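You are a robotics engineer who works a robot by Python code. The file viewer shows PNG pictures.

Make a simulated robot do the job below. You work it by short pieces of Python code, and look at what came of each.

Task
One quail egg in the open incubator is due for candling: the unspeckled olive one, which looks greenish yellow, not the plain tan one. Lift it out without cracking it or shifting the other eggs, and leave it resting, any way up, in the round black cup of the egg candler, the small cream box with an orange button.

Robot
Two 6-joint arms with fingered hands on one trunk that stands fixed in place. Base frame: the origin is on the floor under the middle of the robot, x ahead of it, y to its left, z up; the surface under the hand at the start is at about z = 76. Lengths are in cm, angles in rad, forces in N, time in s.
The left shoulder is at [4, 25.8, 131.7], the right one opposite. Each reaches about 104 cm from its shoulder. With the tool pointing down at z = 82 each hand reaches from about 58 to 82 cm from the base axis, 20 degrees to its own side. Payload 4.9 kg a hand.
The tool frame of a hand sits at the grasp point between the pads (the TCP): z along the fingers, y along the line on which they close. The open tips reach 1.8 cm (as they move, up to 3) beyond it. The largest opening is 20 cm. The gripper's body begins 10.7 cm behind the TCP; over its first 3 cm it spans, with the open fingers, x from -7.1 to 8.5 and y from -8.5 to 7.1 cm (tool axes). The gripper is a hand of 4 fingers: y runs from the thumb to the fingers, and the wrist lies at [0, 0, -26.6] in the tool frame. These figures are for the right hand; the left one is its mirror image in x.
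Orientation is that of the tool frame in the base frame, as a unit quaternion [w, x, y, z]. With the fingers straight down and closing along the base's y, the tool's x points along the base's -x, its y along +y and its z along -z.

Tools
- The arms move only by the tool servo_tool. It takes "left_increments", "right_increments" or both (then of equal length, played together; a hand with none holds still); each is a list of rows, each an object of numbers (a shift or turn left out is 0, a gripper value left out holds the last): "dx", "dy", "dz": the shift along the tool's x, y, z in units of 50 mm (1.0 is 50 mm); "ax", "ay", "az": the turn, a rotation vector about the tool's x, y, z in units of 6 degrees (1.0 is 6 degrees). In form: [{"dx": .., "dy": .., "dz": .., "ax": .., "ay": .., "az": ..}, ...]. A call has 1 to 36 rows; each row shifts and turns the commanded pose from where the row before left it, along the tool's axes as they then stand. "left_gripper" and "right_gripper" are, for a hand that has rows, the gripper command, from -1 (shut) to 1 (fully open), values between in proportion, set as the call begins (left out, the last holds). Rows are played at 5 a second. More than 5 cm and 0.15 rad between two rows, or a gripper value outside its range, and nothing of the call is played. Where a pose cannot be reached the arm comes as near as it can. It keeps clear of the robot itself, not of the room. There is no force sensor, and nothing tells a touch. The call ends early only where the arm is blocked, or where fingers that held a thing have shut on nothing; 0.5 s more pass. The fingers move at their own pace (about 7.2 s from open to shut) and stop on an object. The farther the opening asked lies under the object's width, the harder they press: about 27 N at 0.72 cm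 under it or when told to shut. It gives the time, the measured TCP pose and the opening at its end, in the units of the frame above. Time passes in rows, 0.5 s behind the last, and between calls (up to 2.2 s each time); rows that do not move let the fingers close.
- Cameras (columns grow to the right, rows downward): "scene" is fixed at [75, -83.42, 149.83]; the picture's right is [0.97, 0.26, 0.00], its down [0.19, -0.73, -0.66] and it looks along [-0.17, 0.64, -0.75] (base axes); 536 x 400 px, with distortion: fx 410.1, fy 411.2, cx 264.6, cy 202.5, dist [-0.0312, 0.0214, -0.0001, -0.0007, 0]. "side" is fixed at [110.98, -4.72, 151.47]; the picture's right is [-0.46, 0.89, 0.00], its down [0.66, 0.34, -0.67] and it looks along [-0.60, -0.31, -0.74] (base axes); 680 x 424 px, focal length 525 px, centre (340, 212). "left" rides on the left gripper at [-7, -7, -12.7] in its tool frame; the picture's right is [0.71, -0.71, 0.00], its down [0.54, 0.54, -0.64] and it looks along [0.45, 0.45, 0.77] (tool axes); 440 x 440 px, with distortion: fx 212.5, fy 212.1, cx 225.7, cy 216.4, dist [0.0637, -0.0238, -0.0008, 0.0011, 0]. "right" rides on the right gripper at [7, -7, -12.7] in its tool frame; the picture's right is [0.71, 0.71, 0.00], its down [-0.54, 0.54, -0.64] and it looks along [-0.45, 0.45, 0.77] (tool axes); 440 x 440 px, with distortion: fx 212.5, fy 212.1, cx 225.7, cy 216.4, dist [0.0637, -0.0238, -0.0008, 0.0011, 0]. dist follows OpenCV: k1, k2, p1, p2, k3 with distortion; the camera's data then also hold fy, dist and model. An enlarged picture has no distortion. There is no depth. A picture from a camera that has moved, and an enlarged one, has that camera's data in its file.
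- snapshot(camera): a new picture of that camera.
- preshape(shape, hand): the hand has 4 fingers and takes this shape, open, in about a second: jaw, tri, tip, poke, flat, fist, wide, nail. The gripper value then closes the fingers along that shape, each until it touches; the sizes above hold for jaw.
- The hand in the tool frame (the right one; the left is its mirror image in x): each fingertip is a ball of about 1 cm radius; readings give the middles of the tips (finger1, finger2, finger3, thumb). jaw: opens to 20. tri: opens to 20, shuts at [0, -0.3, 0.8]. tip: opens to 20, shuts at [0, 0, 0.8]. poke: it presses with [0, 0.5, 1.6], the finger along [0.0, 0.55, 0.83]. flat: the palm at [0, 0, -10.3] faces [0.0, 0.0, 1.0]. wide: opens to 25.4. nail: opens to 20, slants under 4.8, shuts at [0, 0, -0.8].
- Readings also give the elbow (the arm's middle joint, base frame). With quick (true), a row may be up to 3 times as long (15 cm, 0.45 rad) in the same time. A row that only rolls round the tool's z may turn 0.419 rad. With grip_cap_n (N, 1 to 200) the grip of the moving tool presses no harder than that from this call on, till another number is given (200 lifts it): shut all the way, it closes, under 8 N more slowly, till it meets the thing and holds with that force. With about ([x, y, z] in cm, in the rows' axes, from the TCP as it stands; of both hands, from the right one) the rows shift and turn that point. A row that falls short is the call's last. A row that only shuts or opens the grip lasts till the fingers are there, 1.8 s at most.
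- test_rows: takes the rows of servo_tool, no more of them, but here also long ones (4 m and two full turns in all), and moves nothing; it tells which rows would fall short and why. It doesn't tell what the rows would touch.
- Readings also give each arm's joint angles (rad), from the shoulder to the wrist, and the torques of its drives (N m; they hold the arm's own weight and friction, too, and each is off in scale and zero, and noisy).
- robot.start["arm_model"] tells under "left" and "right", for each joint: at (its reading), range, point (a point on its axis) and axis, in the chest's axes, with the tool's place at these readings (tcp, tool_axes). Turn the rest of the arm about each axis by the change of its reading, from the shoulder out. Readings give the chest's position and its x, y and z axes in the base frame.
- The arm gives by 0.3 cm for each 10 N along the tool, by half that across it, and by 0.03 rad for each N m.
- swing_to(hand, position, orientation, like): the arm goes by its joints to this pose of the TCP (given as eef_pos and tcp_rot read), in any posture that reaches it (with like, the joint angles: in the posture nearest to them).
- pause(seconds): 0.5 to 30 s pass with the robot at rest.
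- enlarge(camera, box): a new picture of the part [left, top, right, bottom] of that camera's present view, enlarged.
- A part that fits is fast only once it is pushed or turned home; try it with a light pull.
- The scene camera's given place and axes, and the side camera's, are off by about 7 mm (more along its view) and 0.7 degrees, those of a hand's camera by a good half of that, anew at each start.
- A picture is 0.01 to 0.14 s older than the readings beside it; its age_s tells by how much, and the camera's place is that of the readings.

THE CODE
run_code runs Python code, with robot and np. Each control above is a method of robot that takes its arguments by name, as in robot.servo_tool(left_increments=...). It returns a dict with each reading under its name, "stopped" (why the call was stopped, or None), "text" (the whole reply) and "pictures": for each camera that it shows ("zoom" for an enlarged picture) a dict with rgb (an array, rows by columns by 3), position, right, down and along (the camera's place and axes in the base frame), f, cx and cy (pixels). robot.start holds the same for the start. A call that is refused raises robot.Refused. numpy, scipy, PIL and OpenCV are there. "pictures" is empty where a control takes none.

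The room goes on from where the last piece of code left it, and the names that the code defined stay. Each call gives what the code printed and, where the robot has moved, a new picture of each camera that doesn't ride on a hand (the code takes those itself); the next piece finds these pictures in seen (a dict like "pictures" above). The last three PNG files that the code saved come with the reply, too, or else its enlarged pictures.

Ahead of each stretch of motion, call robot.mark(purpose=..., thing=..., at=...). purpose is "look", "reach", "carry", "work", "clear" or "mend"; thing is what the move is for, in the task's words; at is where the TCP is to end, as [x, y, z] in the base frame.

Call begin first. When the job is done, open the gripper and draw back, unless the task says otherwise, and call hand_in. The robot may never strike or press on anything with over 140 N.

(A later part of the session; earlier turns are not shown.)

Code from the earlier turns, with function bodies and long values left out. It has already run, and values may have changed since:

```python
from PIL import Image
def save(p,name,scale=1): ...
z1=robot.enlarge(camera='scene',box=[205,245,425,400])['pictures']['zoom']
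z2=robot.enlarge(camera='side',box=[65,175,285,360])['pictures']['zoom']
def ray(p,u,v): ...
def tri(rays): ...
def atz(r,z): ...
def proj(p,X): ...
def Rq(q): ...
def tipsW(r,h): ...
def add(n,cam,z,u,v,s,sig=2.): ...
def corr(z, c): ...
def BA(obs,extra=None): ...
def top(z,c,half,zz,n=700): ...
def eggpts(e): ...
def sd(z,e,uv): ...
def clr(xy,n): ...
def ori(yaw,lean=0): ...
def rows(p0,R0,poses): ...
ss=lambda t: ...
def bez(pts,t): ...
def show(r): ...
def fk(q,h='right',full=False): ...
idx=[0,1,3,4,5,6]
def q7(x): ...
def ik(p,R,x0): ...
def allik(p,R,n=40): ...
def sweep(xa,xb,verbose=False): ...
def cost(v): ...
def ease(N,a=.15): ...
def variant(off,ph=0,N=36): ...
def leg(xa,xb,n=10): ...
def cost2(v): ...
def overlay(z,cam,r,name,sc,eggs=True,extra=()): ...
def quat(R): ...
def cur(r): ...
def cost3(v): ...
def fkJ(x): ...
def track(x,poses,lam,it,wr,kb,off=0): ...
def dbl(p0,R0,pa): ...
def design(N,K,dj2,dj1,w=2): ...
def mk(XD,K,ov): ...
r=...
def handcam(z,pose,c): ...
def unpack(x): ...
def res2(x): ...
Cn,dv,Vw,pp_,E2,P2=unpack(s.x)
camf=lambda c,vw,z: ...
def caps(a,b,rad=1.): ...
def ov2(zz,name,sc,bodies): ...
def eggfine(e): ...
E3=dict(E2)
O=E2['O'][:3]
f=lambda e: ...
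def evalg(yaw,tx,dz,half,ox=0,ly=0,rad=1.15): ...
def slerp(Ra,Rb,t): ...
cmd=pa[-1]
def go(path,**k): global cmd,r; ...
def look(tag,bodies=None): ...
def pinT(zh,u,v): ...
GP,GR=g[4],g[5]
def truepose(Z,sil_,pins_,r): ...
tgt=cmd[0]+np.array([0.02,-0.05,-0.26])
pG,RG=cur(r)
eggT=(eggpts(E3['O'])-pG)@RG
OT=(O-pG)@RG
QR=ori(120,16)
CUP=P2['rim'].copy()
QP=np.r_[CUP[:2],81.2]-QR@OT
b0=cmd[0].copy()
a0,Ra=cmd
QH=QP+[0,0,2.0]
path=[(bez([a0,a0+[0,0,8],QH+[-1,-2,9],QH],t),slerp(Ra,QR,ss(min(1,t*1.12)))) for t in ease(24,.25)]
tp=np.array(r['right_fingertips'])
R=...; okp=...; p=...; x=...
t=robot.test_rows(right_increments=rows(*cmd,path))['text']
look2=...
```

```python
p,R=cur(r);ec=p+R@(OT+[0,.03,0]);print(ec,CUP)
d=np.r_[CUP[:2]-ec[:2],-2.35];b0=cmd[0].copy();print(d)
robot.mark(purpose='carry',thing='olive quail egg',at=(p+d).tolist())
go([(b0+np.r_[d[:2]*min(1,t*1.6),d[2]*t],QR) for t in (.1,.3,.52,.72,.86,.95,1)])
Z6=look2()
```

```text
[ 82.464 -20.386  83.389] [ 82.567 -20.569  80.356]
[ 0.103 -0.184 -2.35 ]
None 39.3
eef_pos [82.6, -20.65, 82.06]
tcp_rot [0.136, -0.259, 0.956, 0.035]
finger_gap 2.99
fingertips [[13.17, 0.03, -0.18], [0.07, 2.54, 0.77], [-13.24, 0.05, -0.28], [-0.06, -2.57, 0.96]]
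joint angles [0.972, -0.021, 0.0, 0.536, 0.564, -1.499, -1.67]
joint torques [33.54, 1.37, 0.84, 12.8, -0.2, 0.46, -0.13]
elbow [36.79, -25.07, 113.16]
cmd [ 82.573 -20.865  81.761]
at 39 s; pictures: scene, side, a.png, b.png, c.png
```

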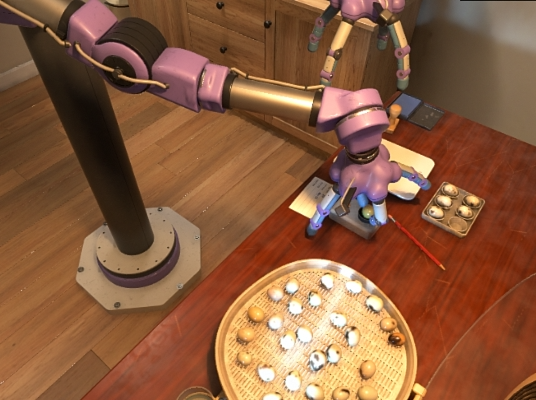

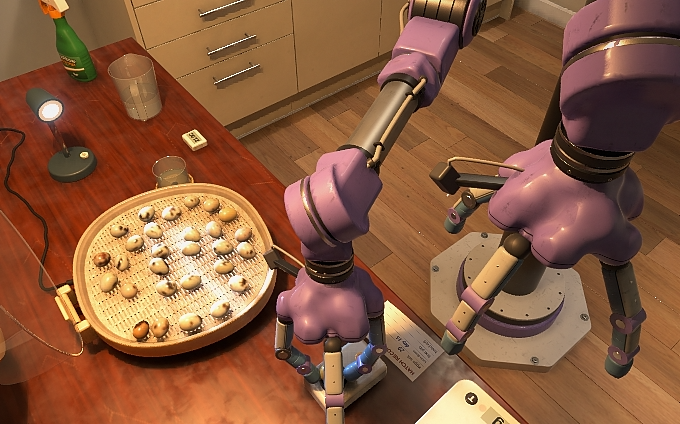

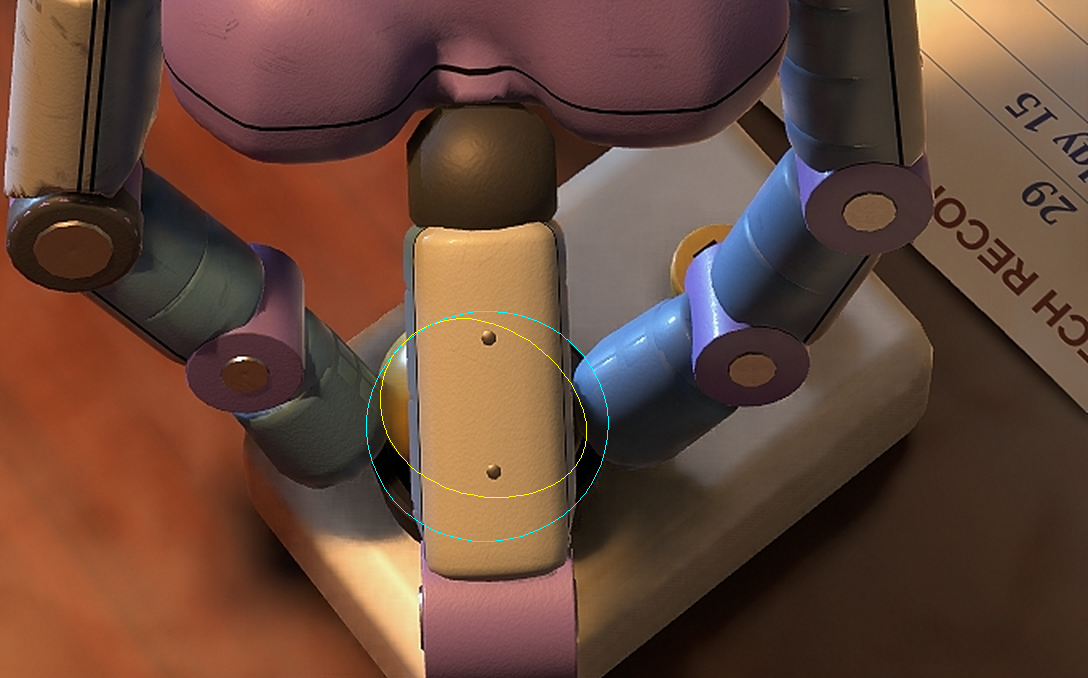

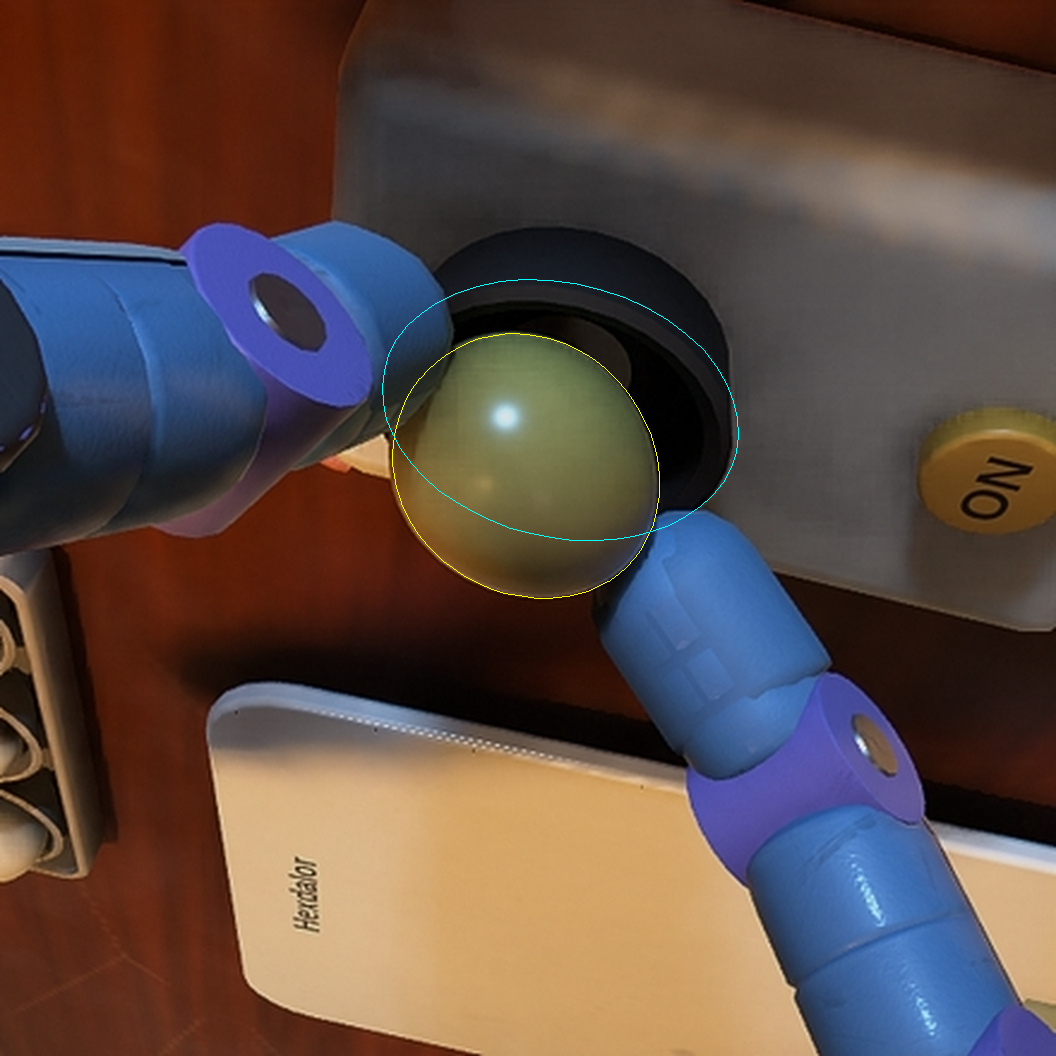

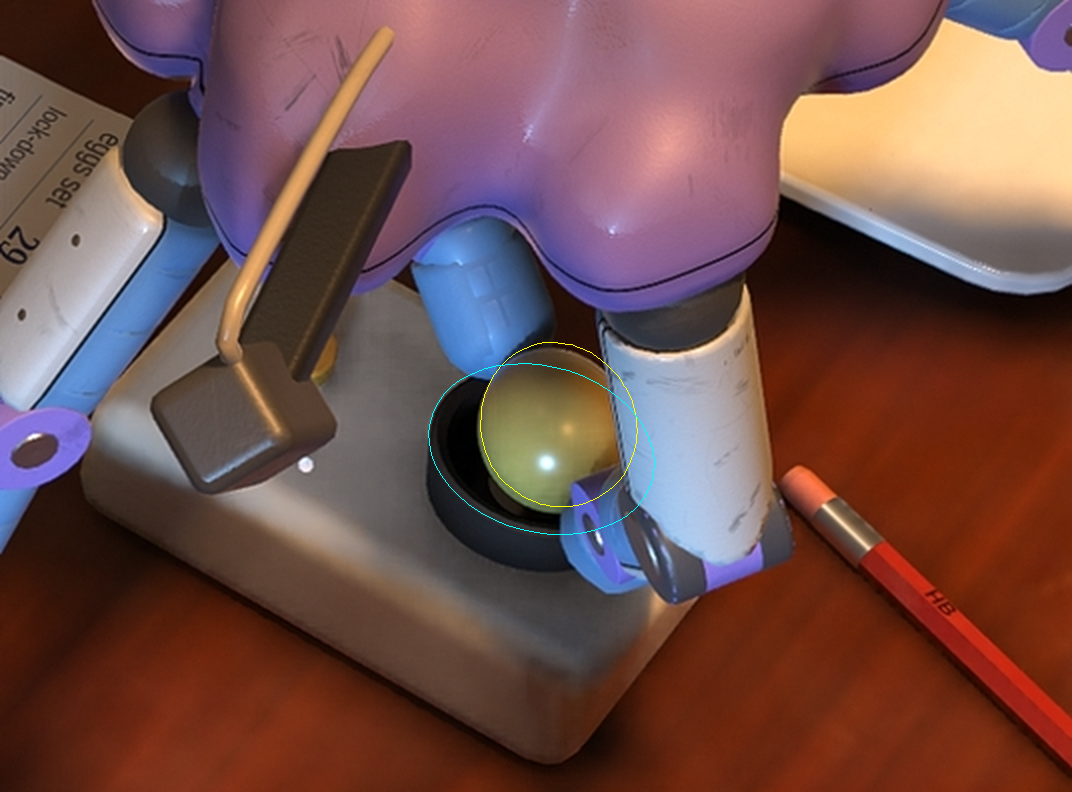

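```python
UP=cmd[0]+np.array([-4,-2.5,13])
robot.mark(purpose='clear',thing='olive quail egg',at=UP.tolist())
go([cmd]*2,right_gripper=-0.52)
Z7=look2()
```

```text
None 40.8
eef_pos [82.46, -20.8, 81.91]
tcp_rot [0.135, -0.258, 0.956, 0.034]
finger_gap 5.05
fingertips [[14.47, 0.04, -1.16], [0.01, 3.43, 0.83], [-14.49, -0.04, -1.22], [0.0, -3.45, 0.9]]
joint angles [0.97, -0.021, 0.0, 0.534, 0.56, -1.496, -1.672]
joint torques [34.88, 0.01, 0.56, 13.54, 0.07, 0.38, -0.08]
elbow [36.51, -25.02, 113.38]
cmd [ 82.573 -20.865  81.761]
at 41 s; pictures: scene, side, a.png, b.png, c.png
```

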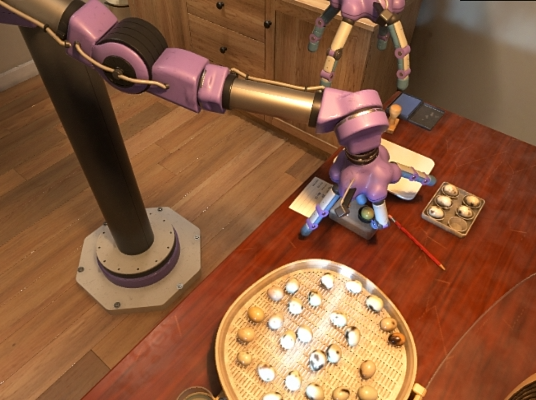

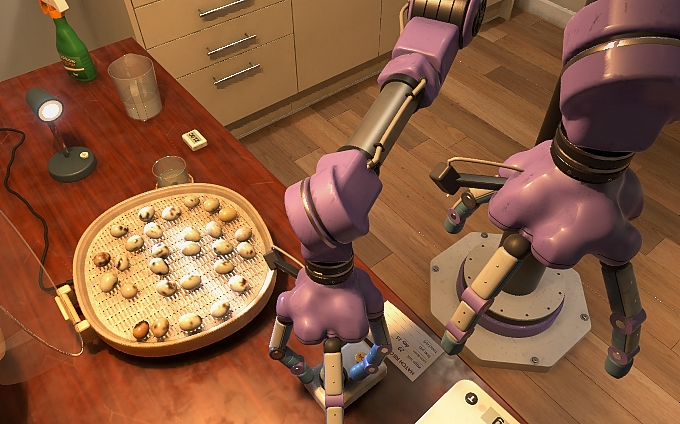

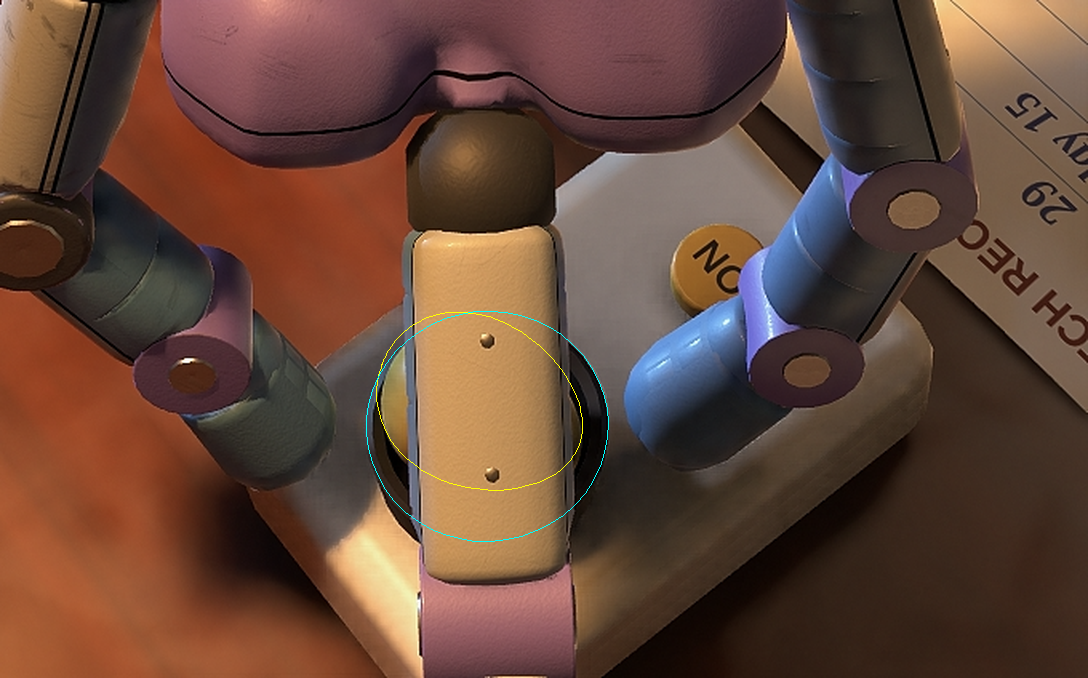

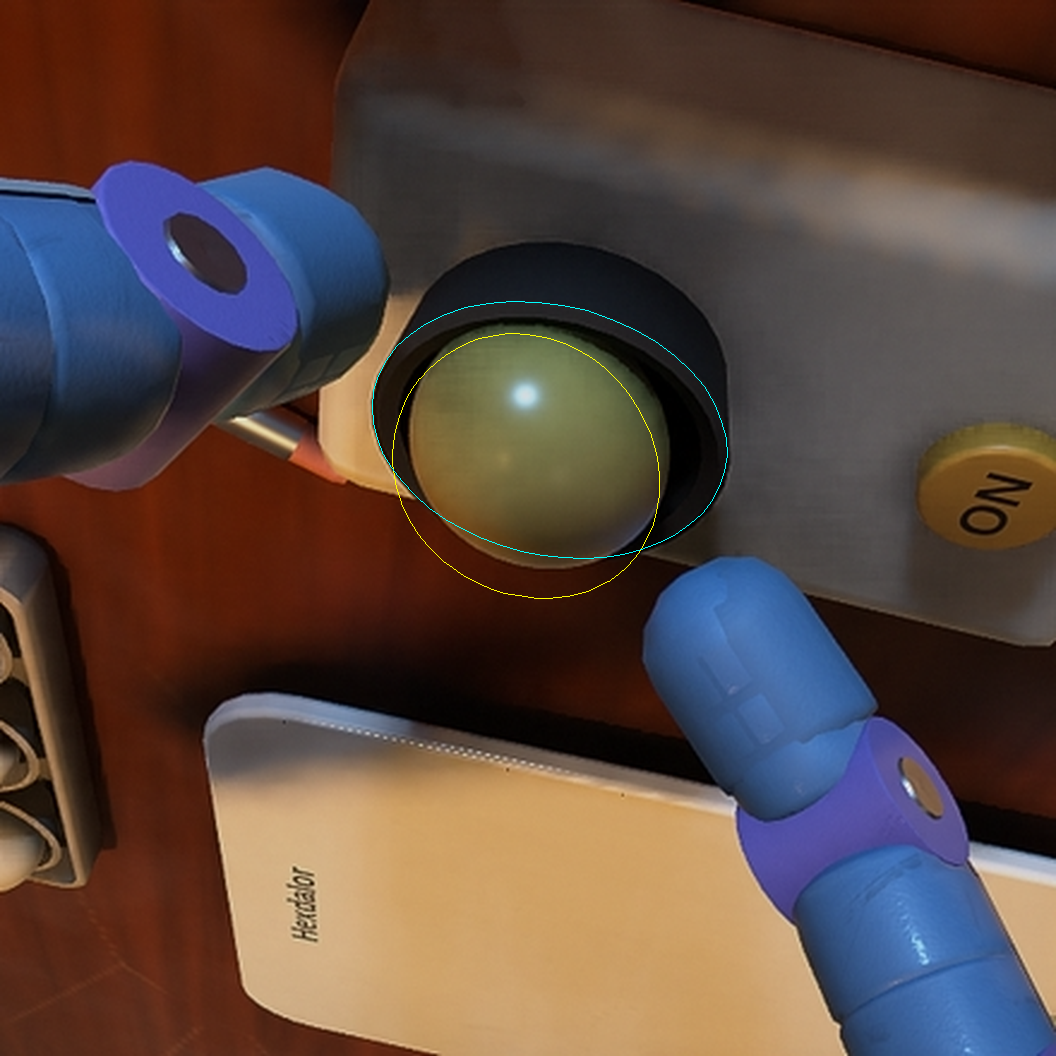

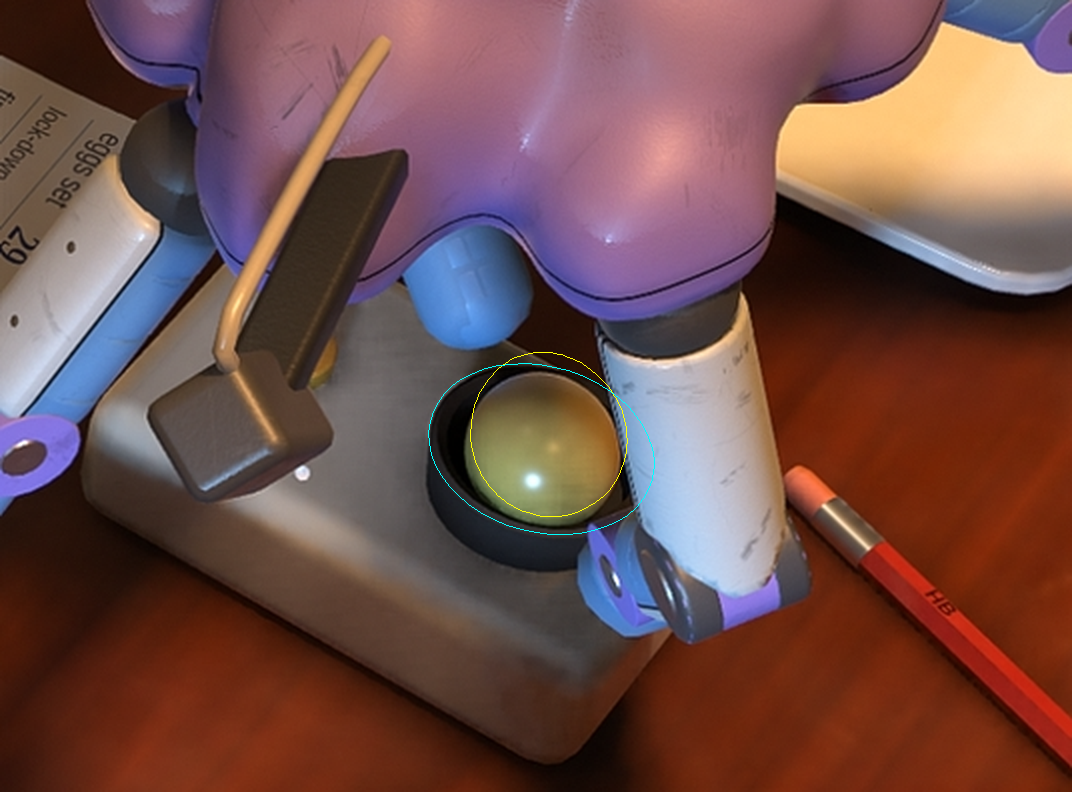

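```python
a0=cmd[0].copy();UP=a0+np.array([-4,-5,13.])
path=[(bez([a0,a0+[-.5,-.3,7],UP],t),QR) for t in ease(13,.25)]
t=robot.test_rows(right_increments=rows(*cmd,path))['text'];print(t)
if t.startswith('every'):
    robot.mark(purpose='clear',thing='olive quail egg',at=UP.tolist())
    go(path,right_gripper=1)
e1=robot.enlarge(camera='scene',box=[205,245,425,400])['pictures']['zoom'];e2=robot.enlarge(camera='side',box=[65,175,285,360])['pictures']['zoom']
e3=robot.enlarge(camera='scene',box=[230,310,320,377])['pictures']['zoom']
e5=robot.enlarge(camera='scene',box=[315,185,405,252])['pictures']['zoom'];e6=robot.enlarge(camera='side',box=[280,330,420,418])['pictures']['zoom']
pad=lambda a:np.pad(a,((0,424-a.shape[0]),(0,0),(0,0)))
Image.fromarray(np.vstack([np.hstack([pad(z1['rgb']),z2['rgb']]),np.hstack([pad(e1['rgb']),e2['rgb']])])).save('a.png')
ov2(corr(e3,Cn['scene']),'b.png',2,[(eggpts(e),'lime') for n,e in E3.items() if n!='E4'])
Image.fromarray(np.hstack([pad(e5['rgb']),e6['rgb']])).save('c.png')
```

```text
every row is in reach
right fingertips at the last pose, as now bent (base frame): [[66.1, -32.9, 92.0], [76.9, -22.7, 94.1], [90.2, -18.9, 100.0], [80.3, -28.6, 94.1]]
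None 43.7
eef_pos [78.47, -25.7, 94.88]
tcp_rot [0.136, -0.257, 0.956, 0.033]
finger_gap 19.87
fingertips [[14.59, -0.01, -1.38], [-0.04, 11.0, 0.78], [-14.57, -0.02, -1.26], [-0.01, -10.89, 0.81]]
joint angles [0.833, 0.061, 0.0, 1.108, 0.901, -2.096, -1.377]
joint torques [32.7, 1.9, 0.91, 13.19, 0.08, 0.31, -0.04]
elbow [33.54, -28.01, 108.99]
cmd [ 78.573 -25.865  94.761]
at 44 s; pictures: scene, side, a.png, b.png, c.png
```

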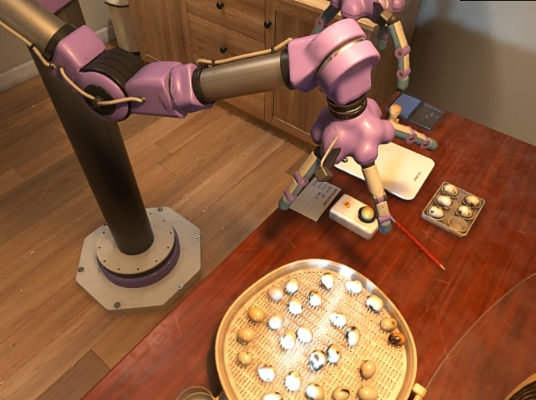

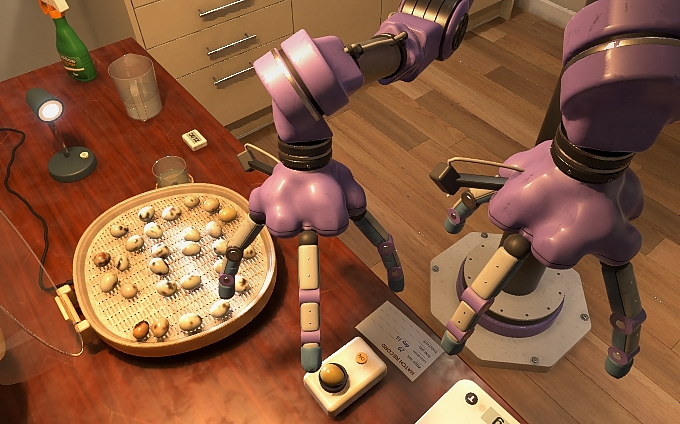

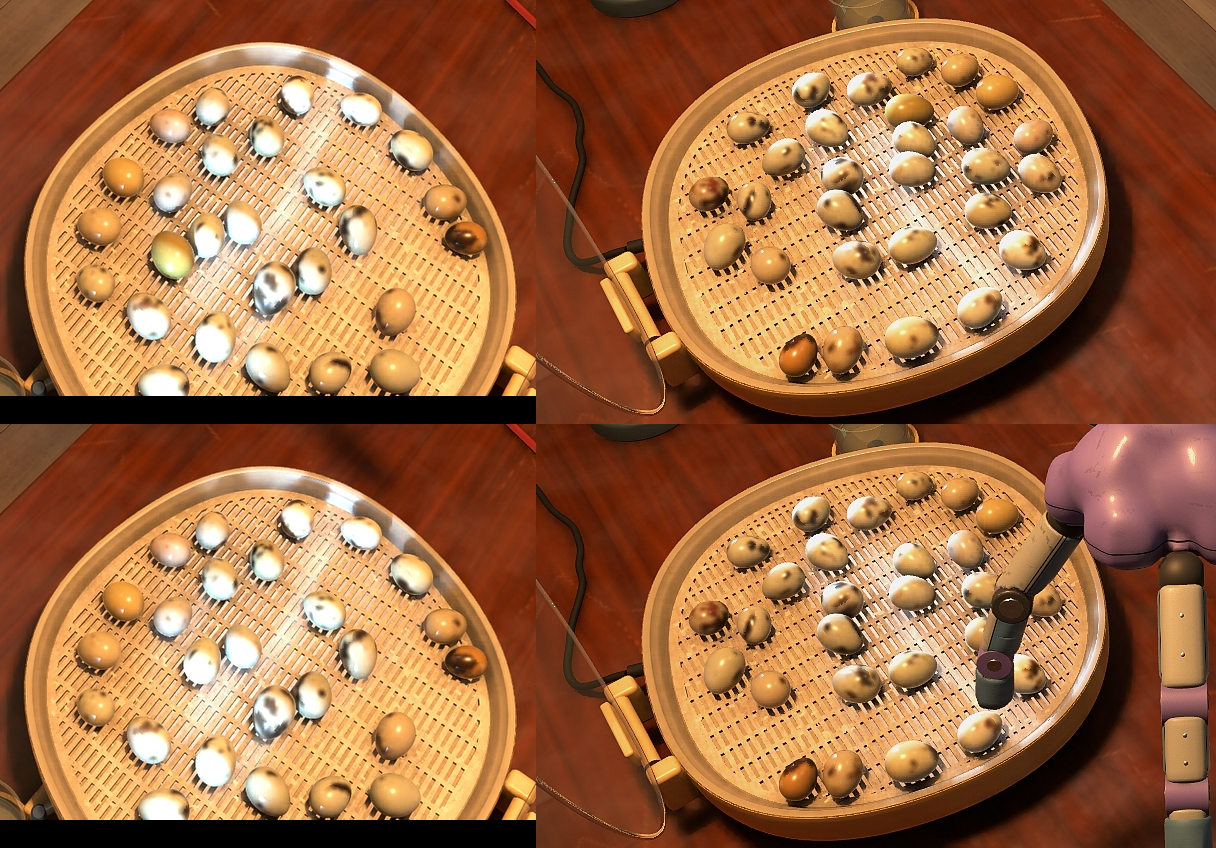

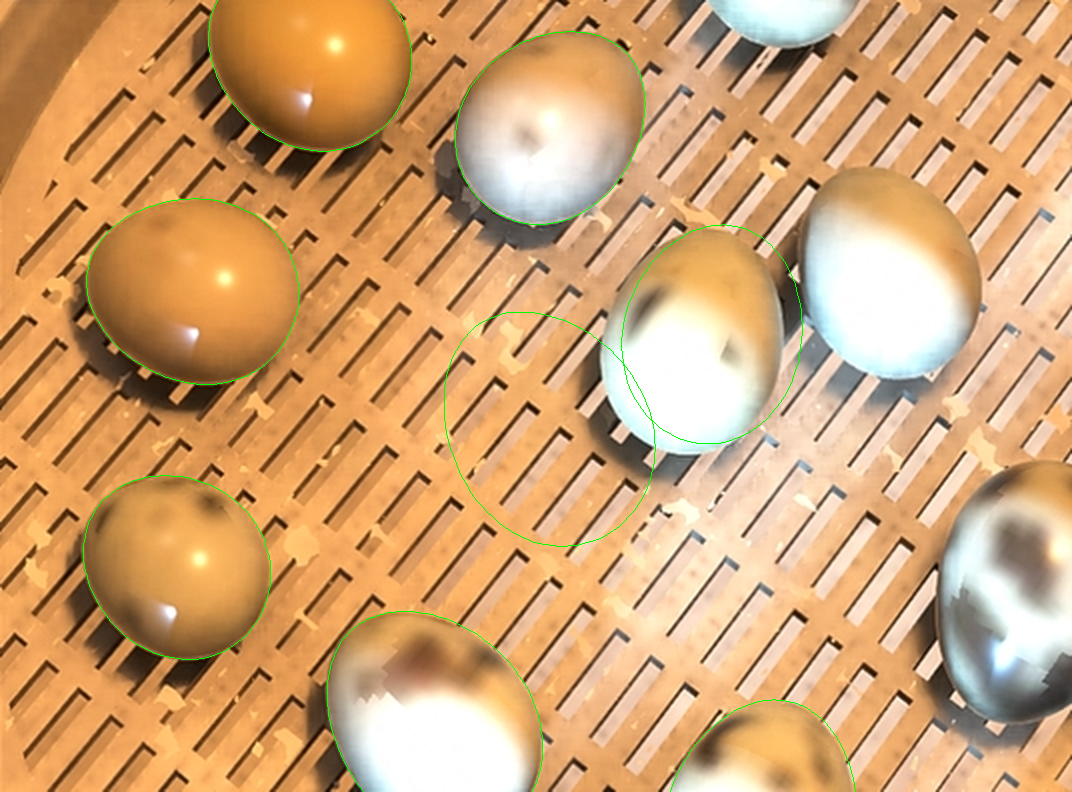

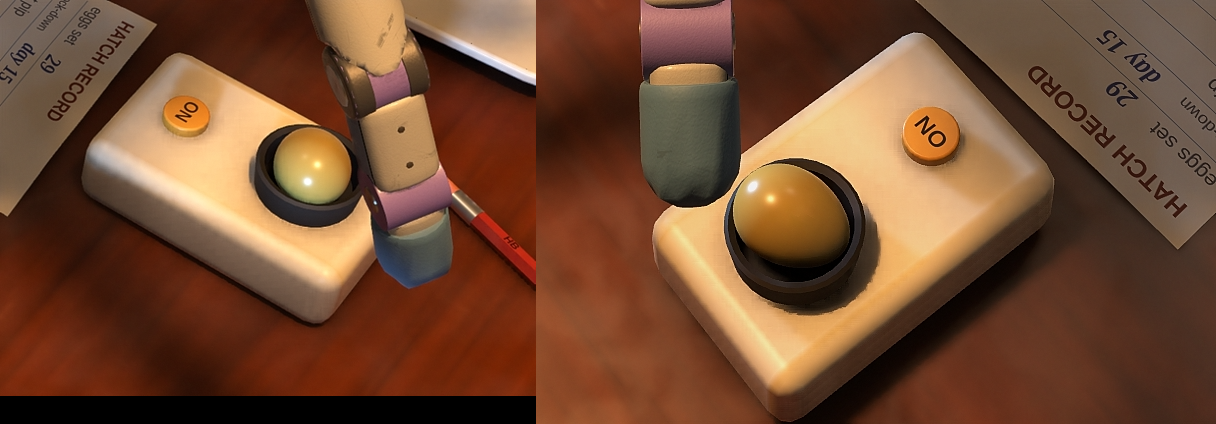

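Request:
hand_in()

```text
Handed in.
```

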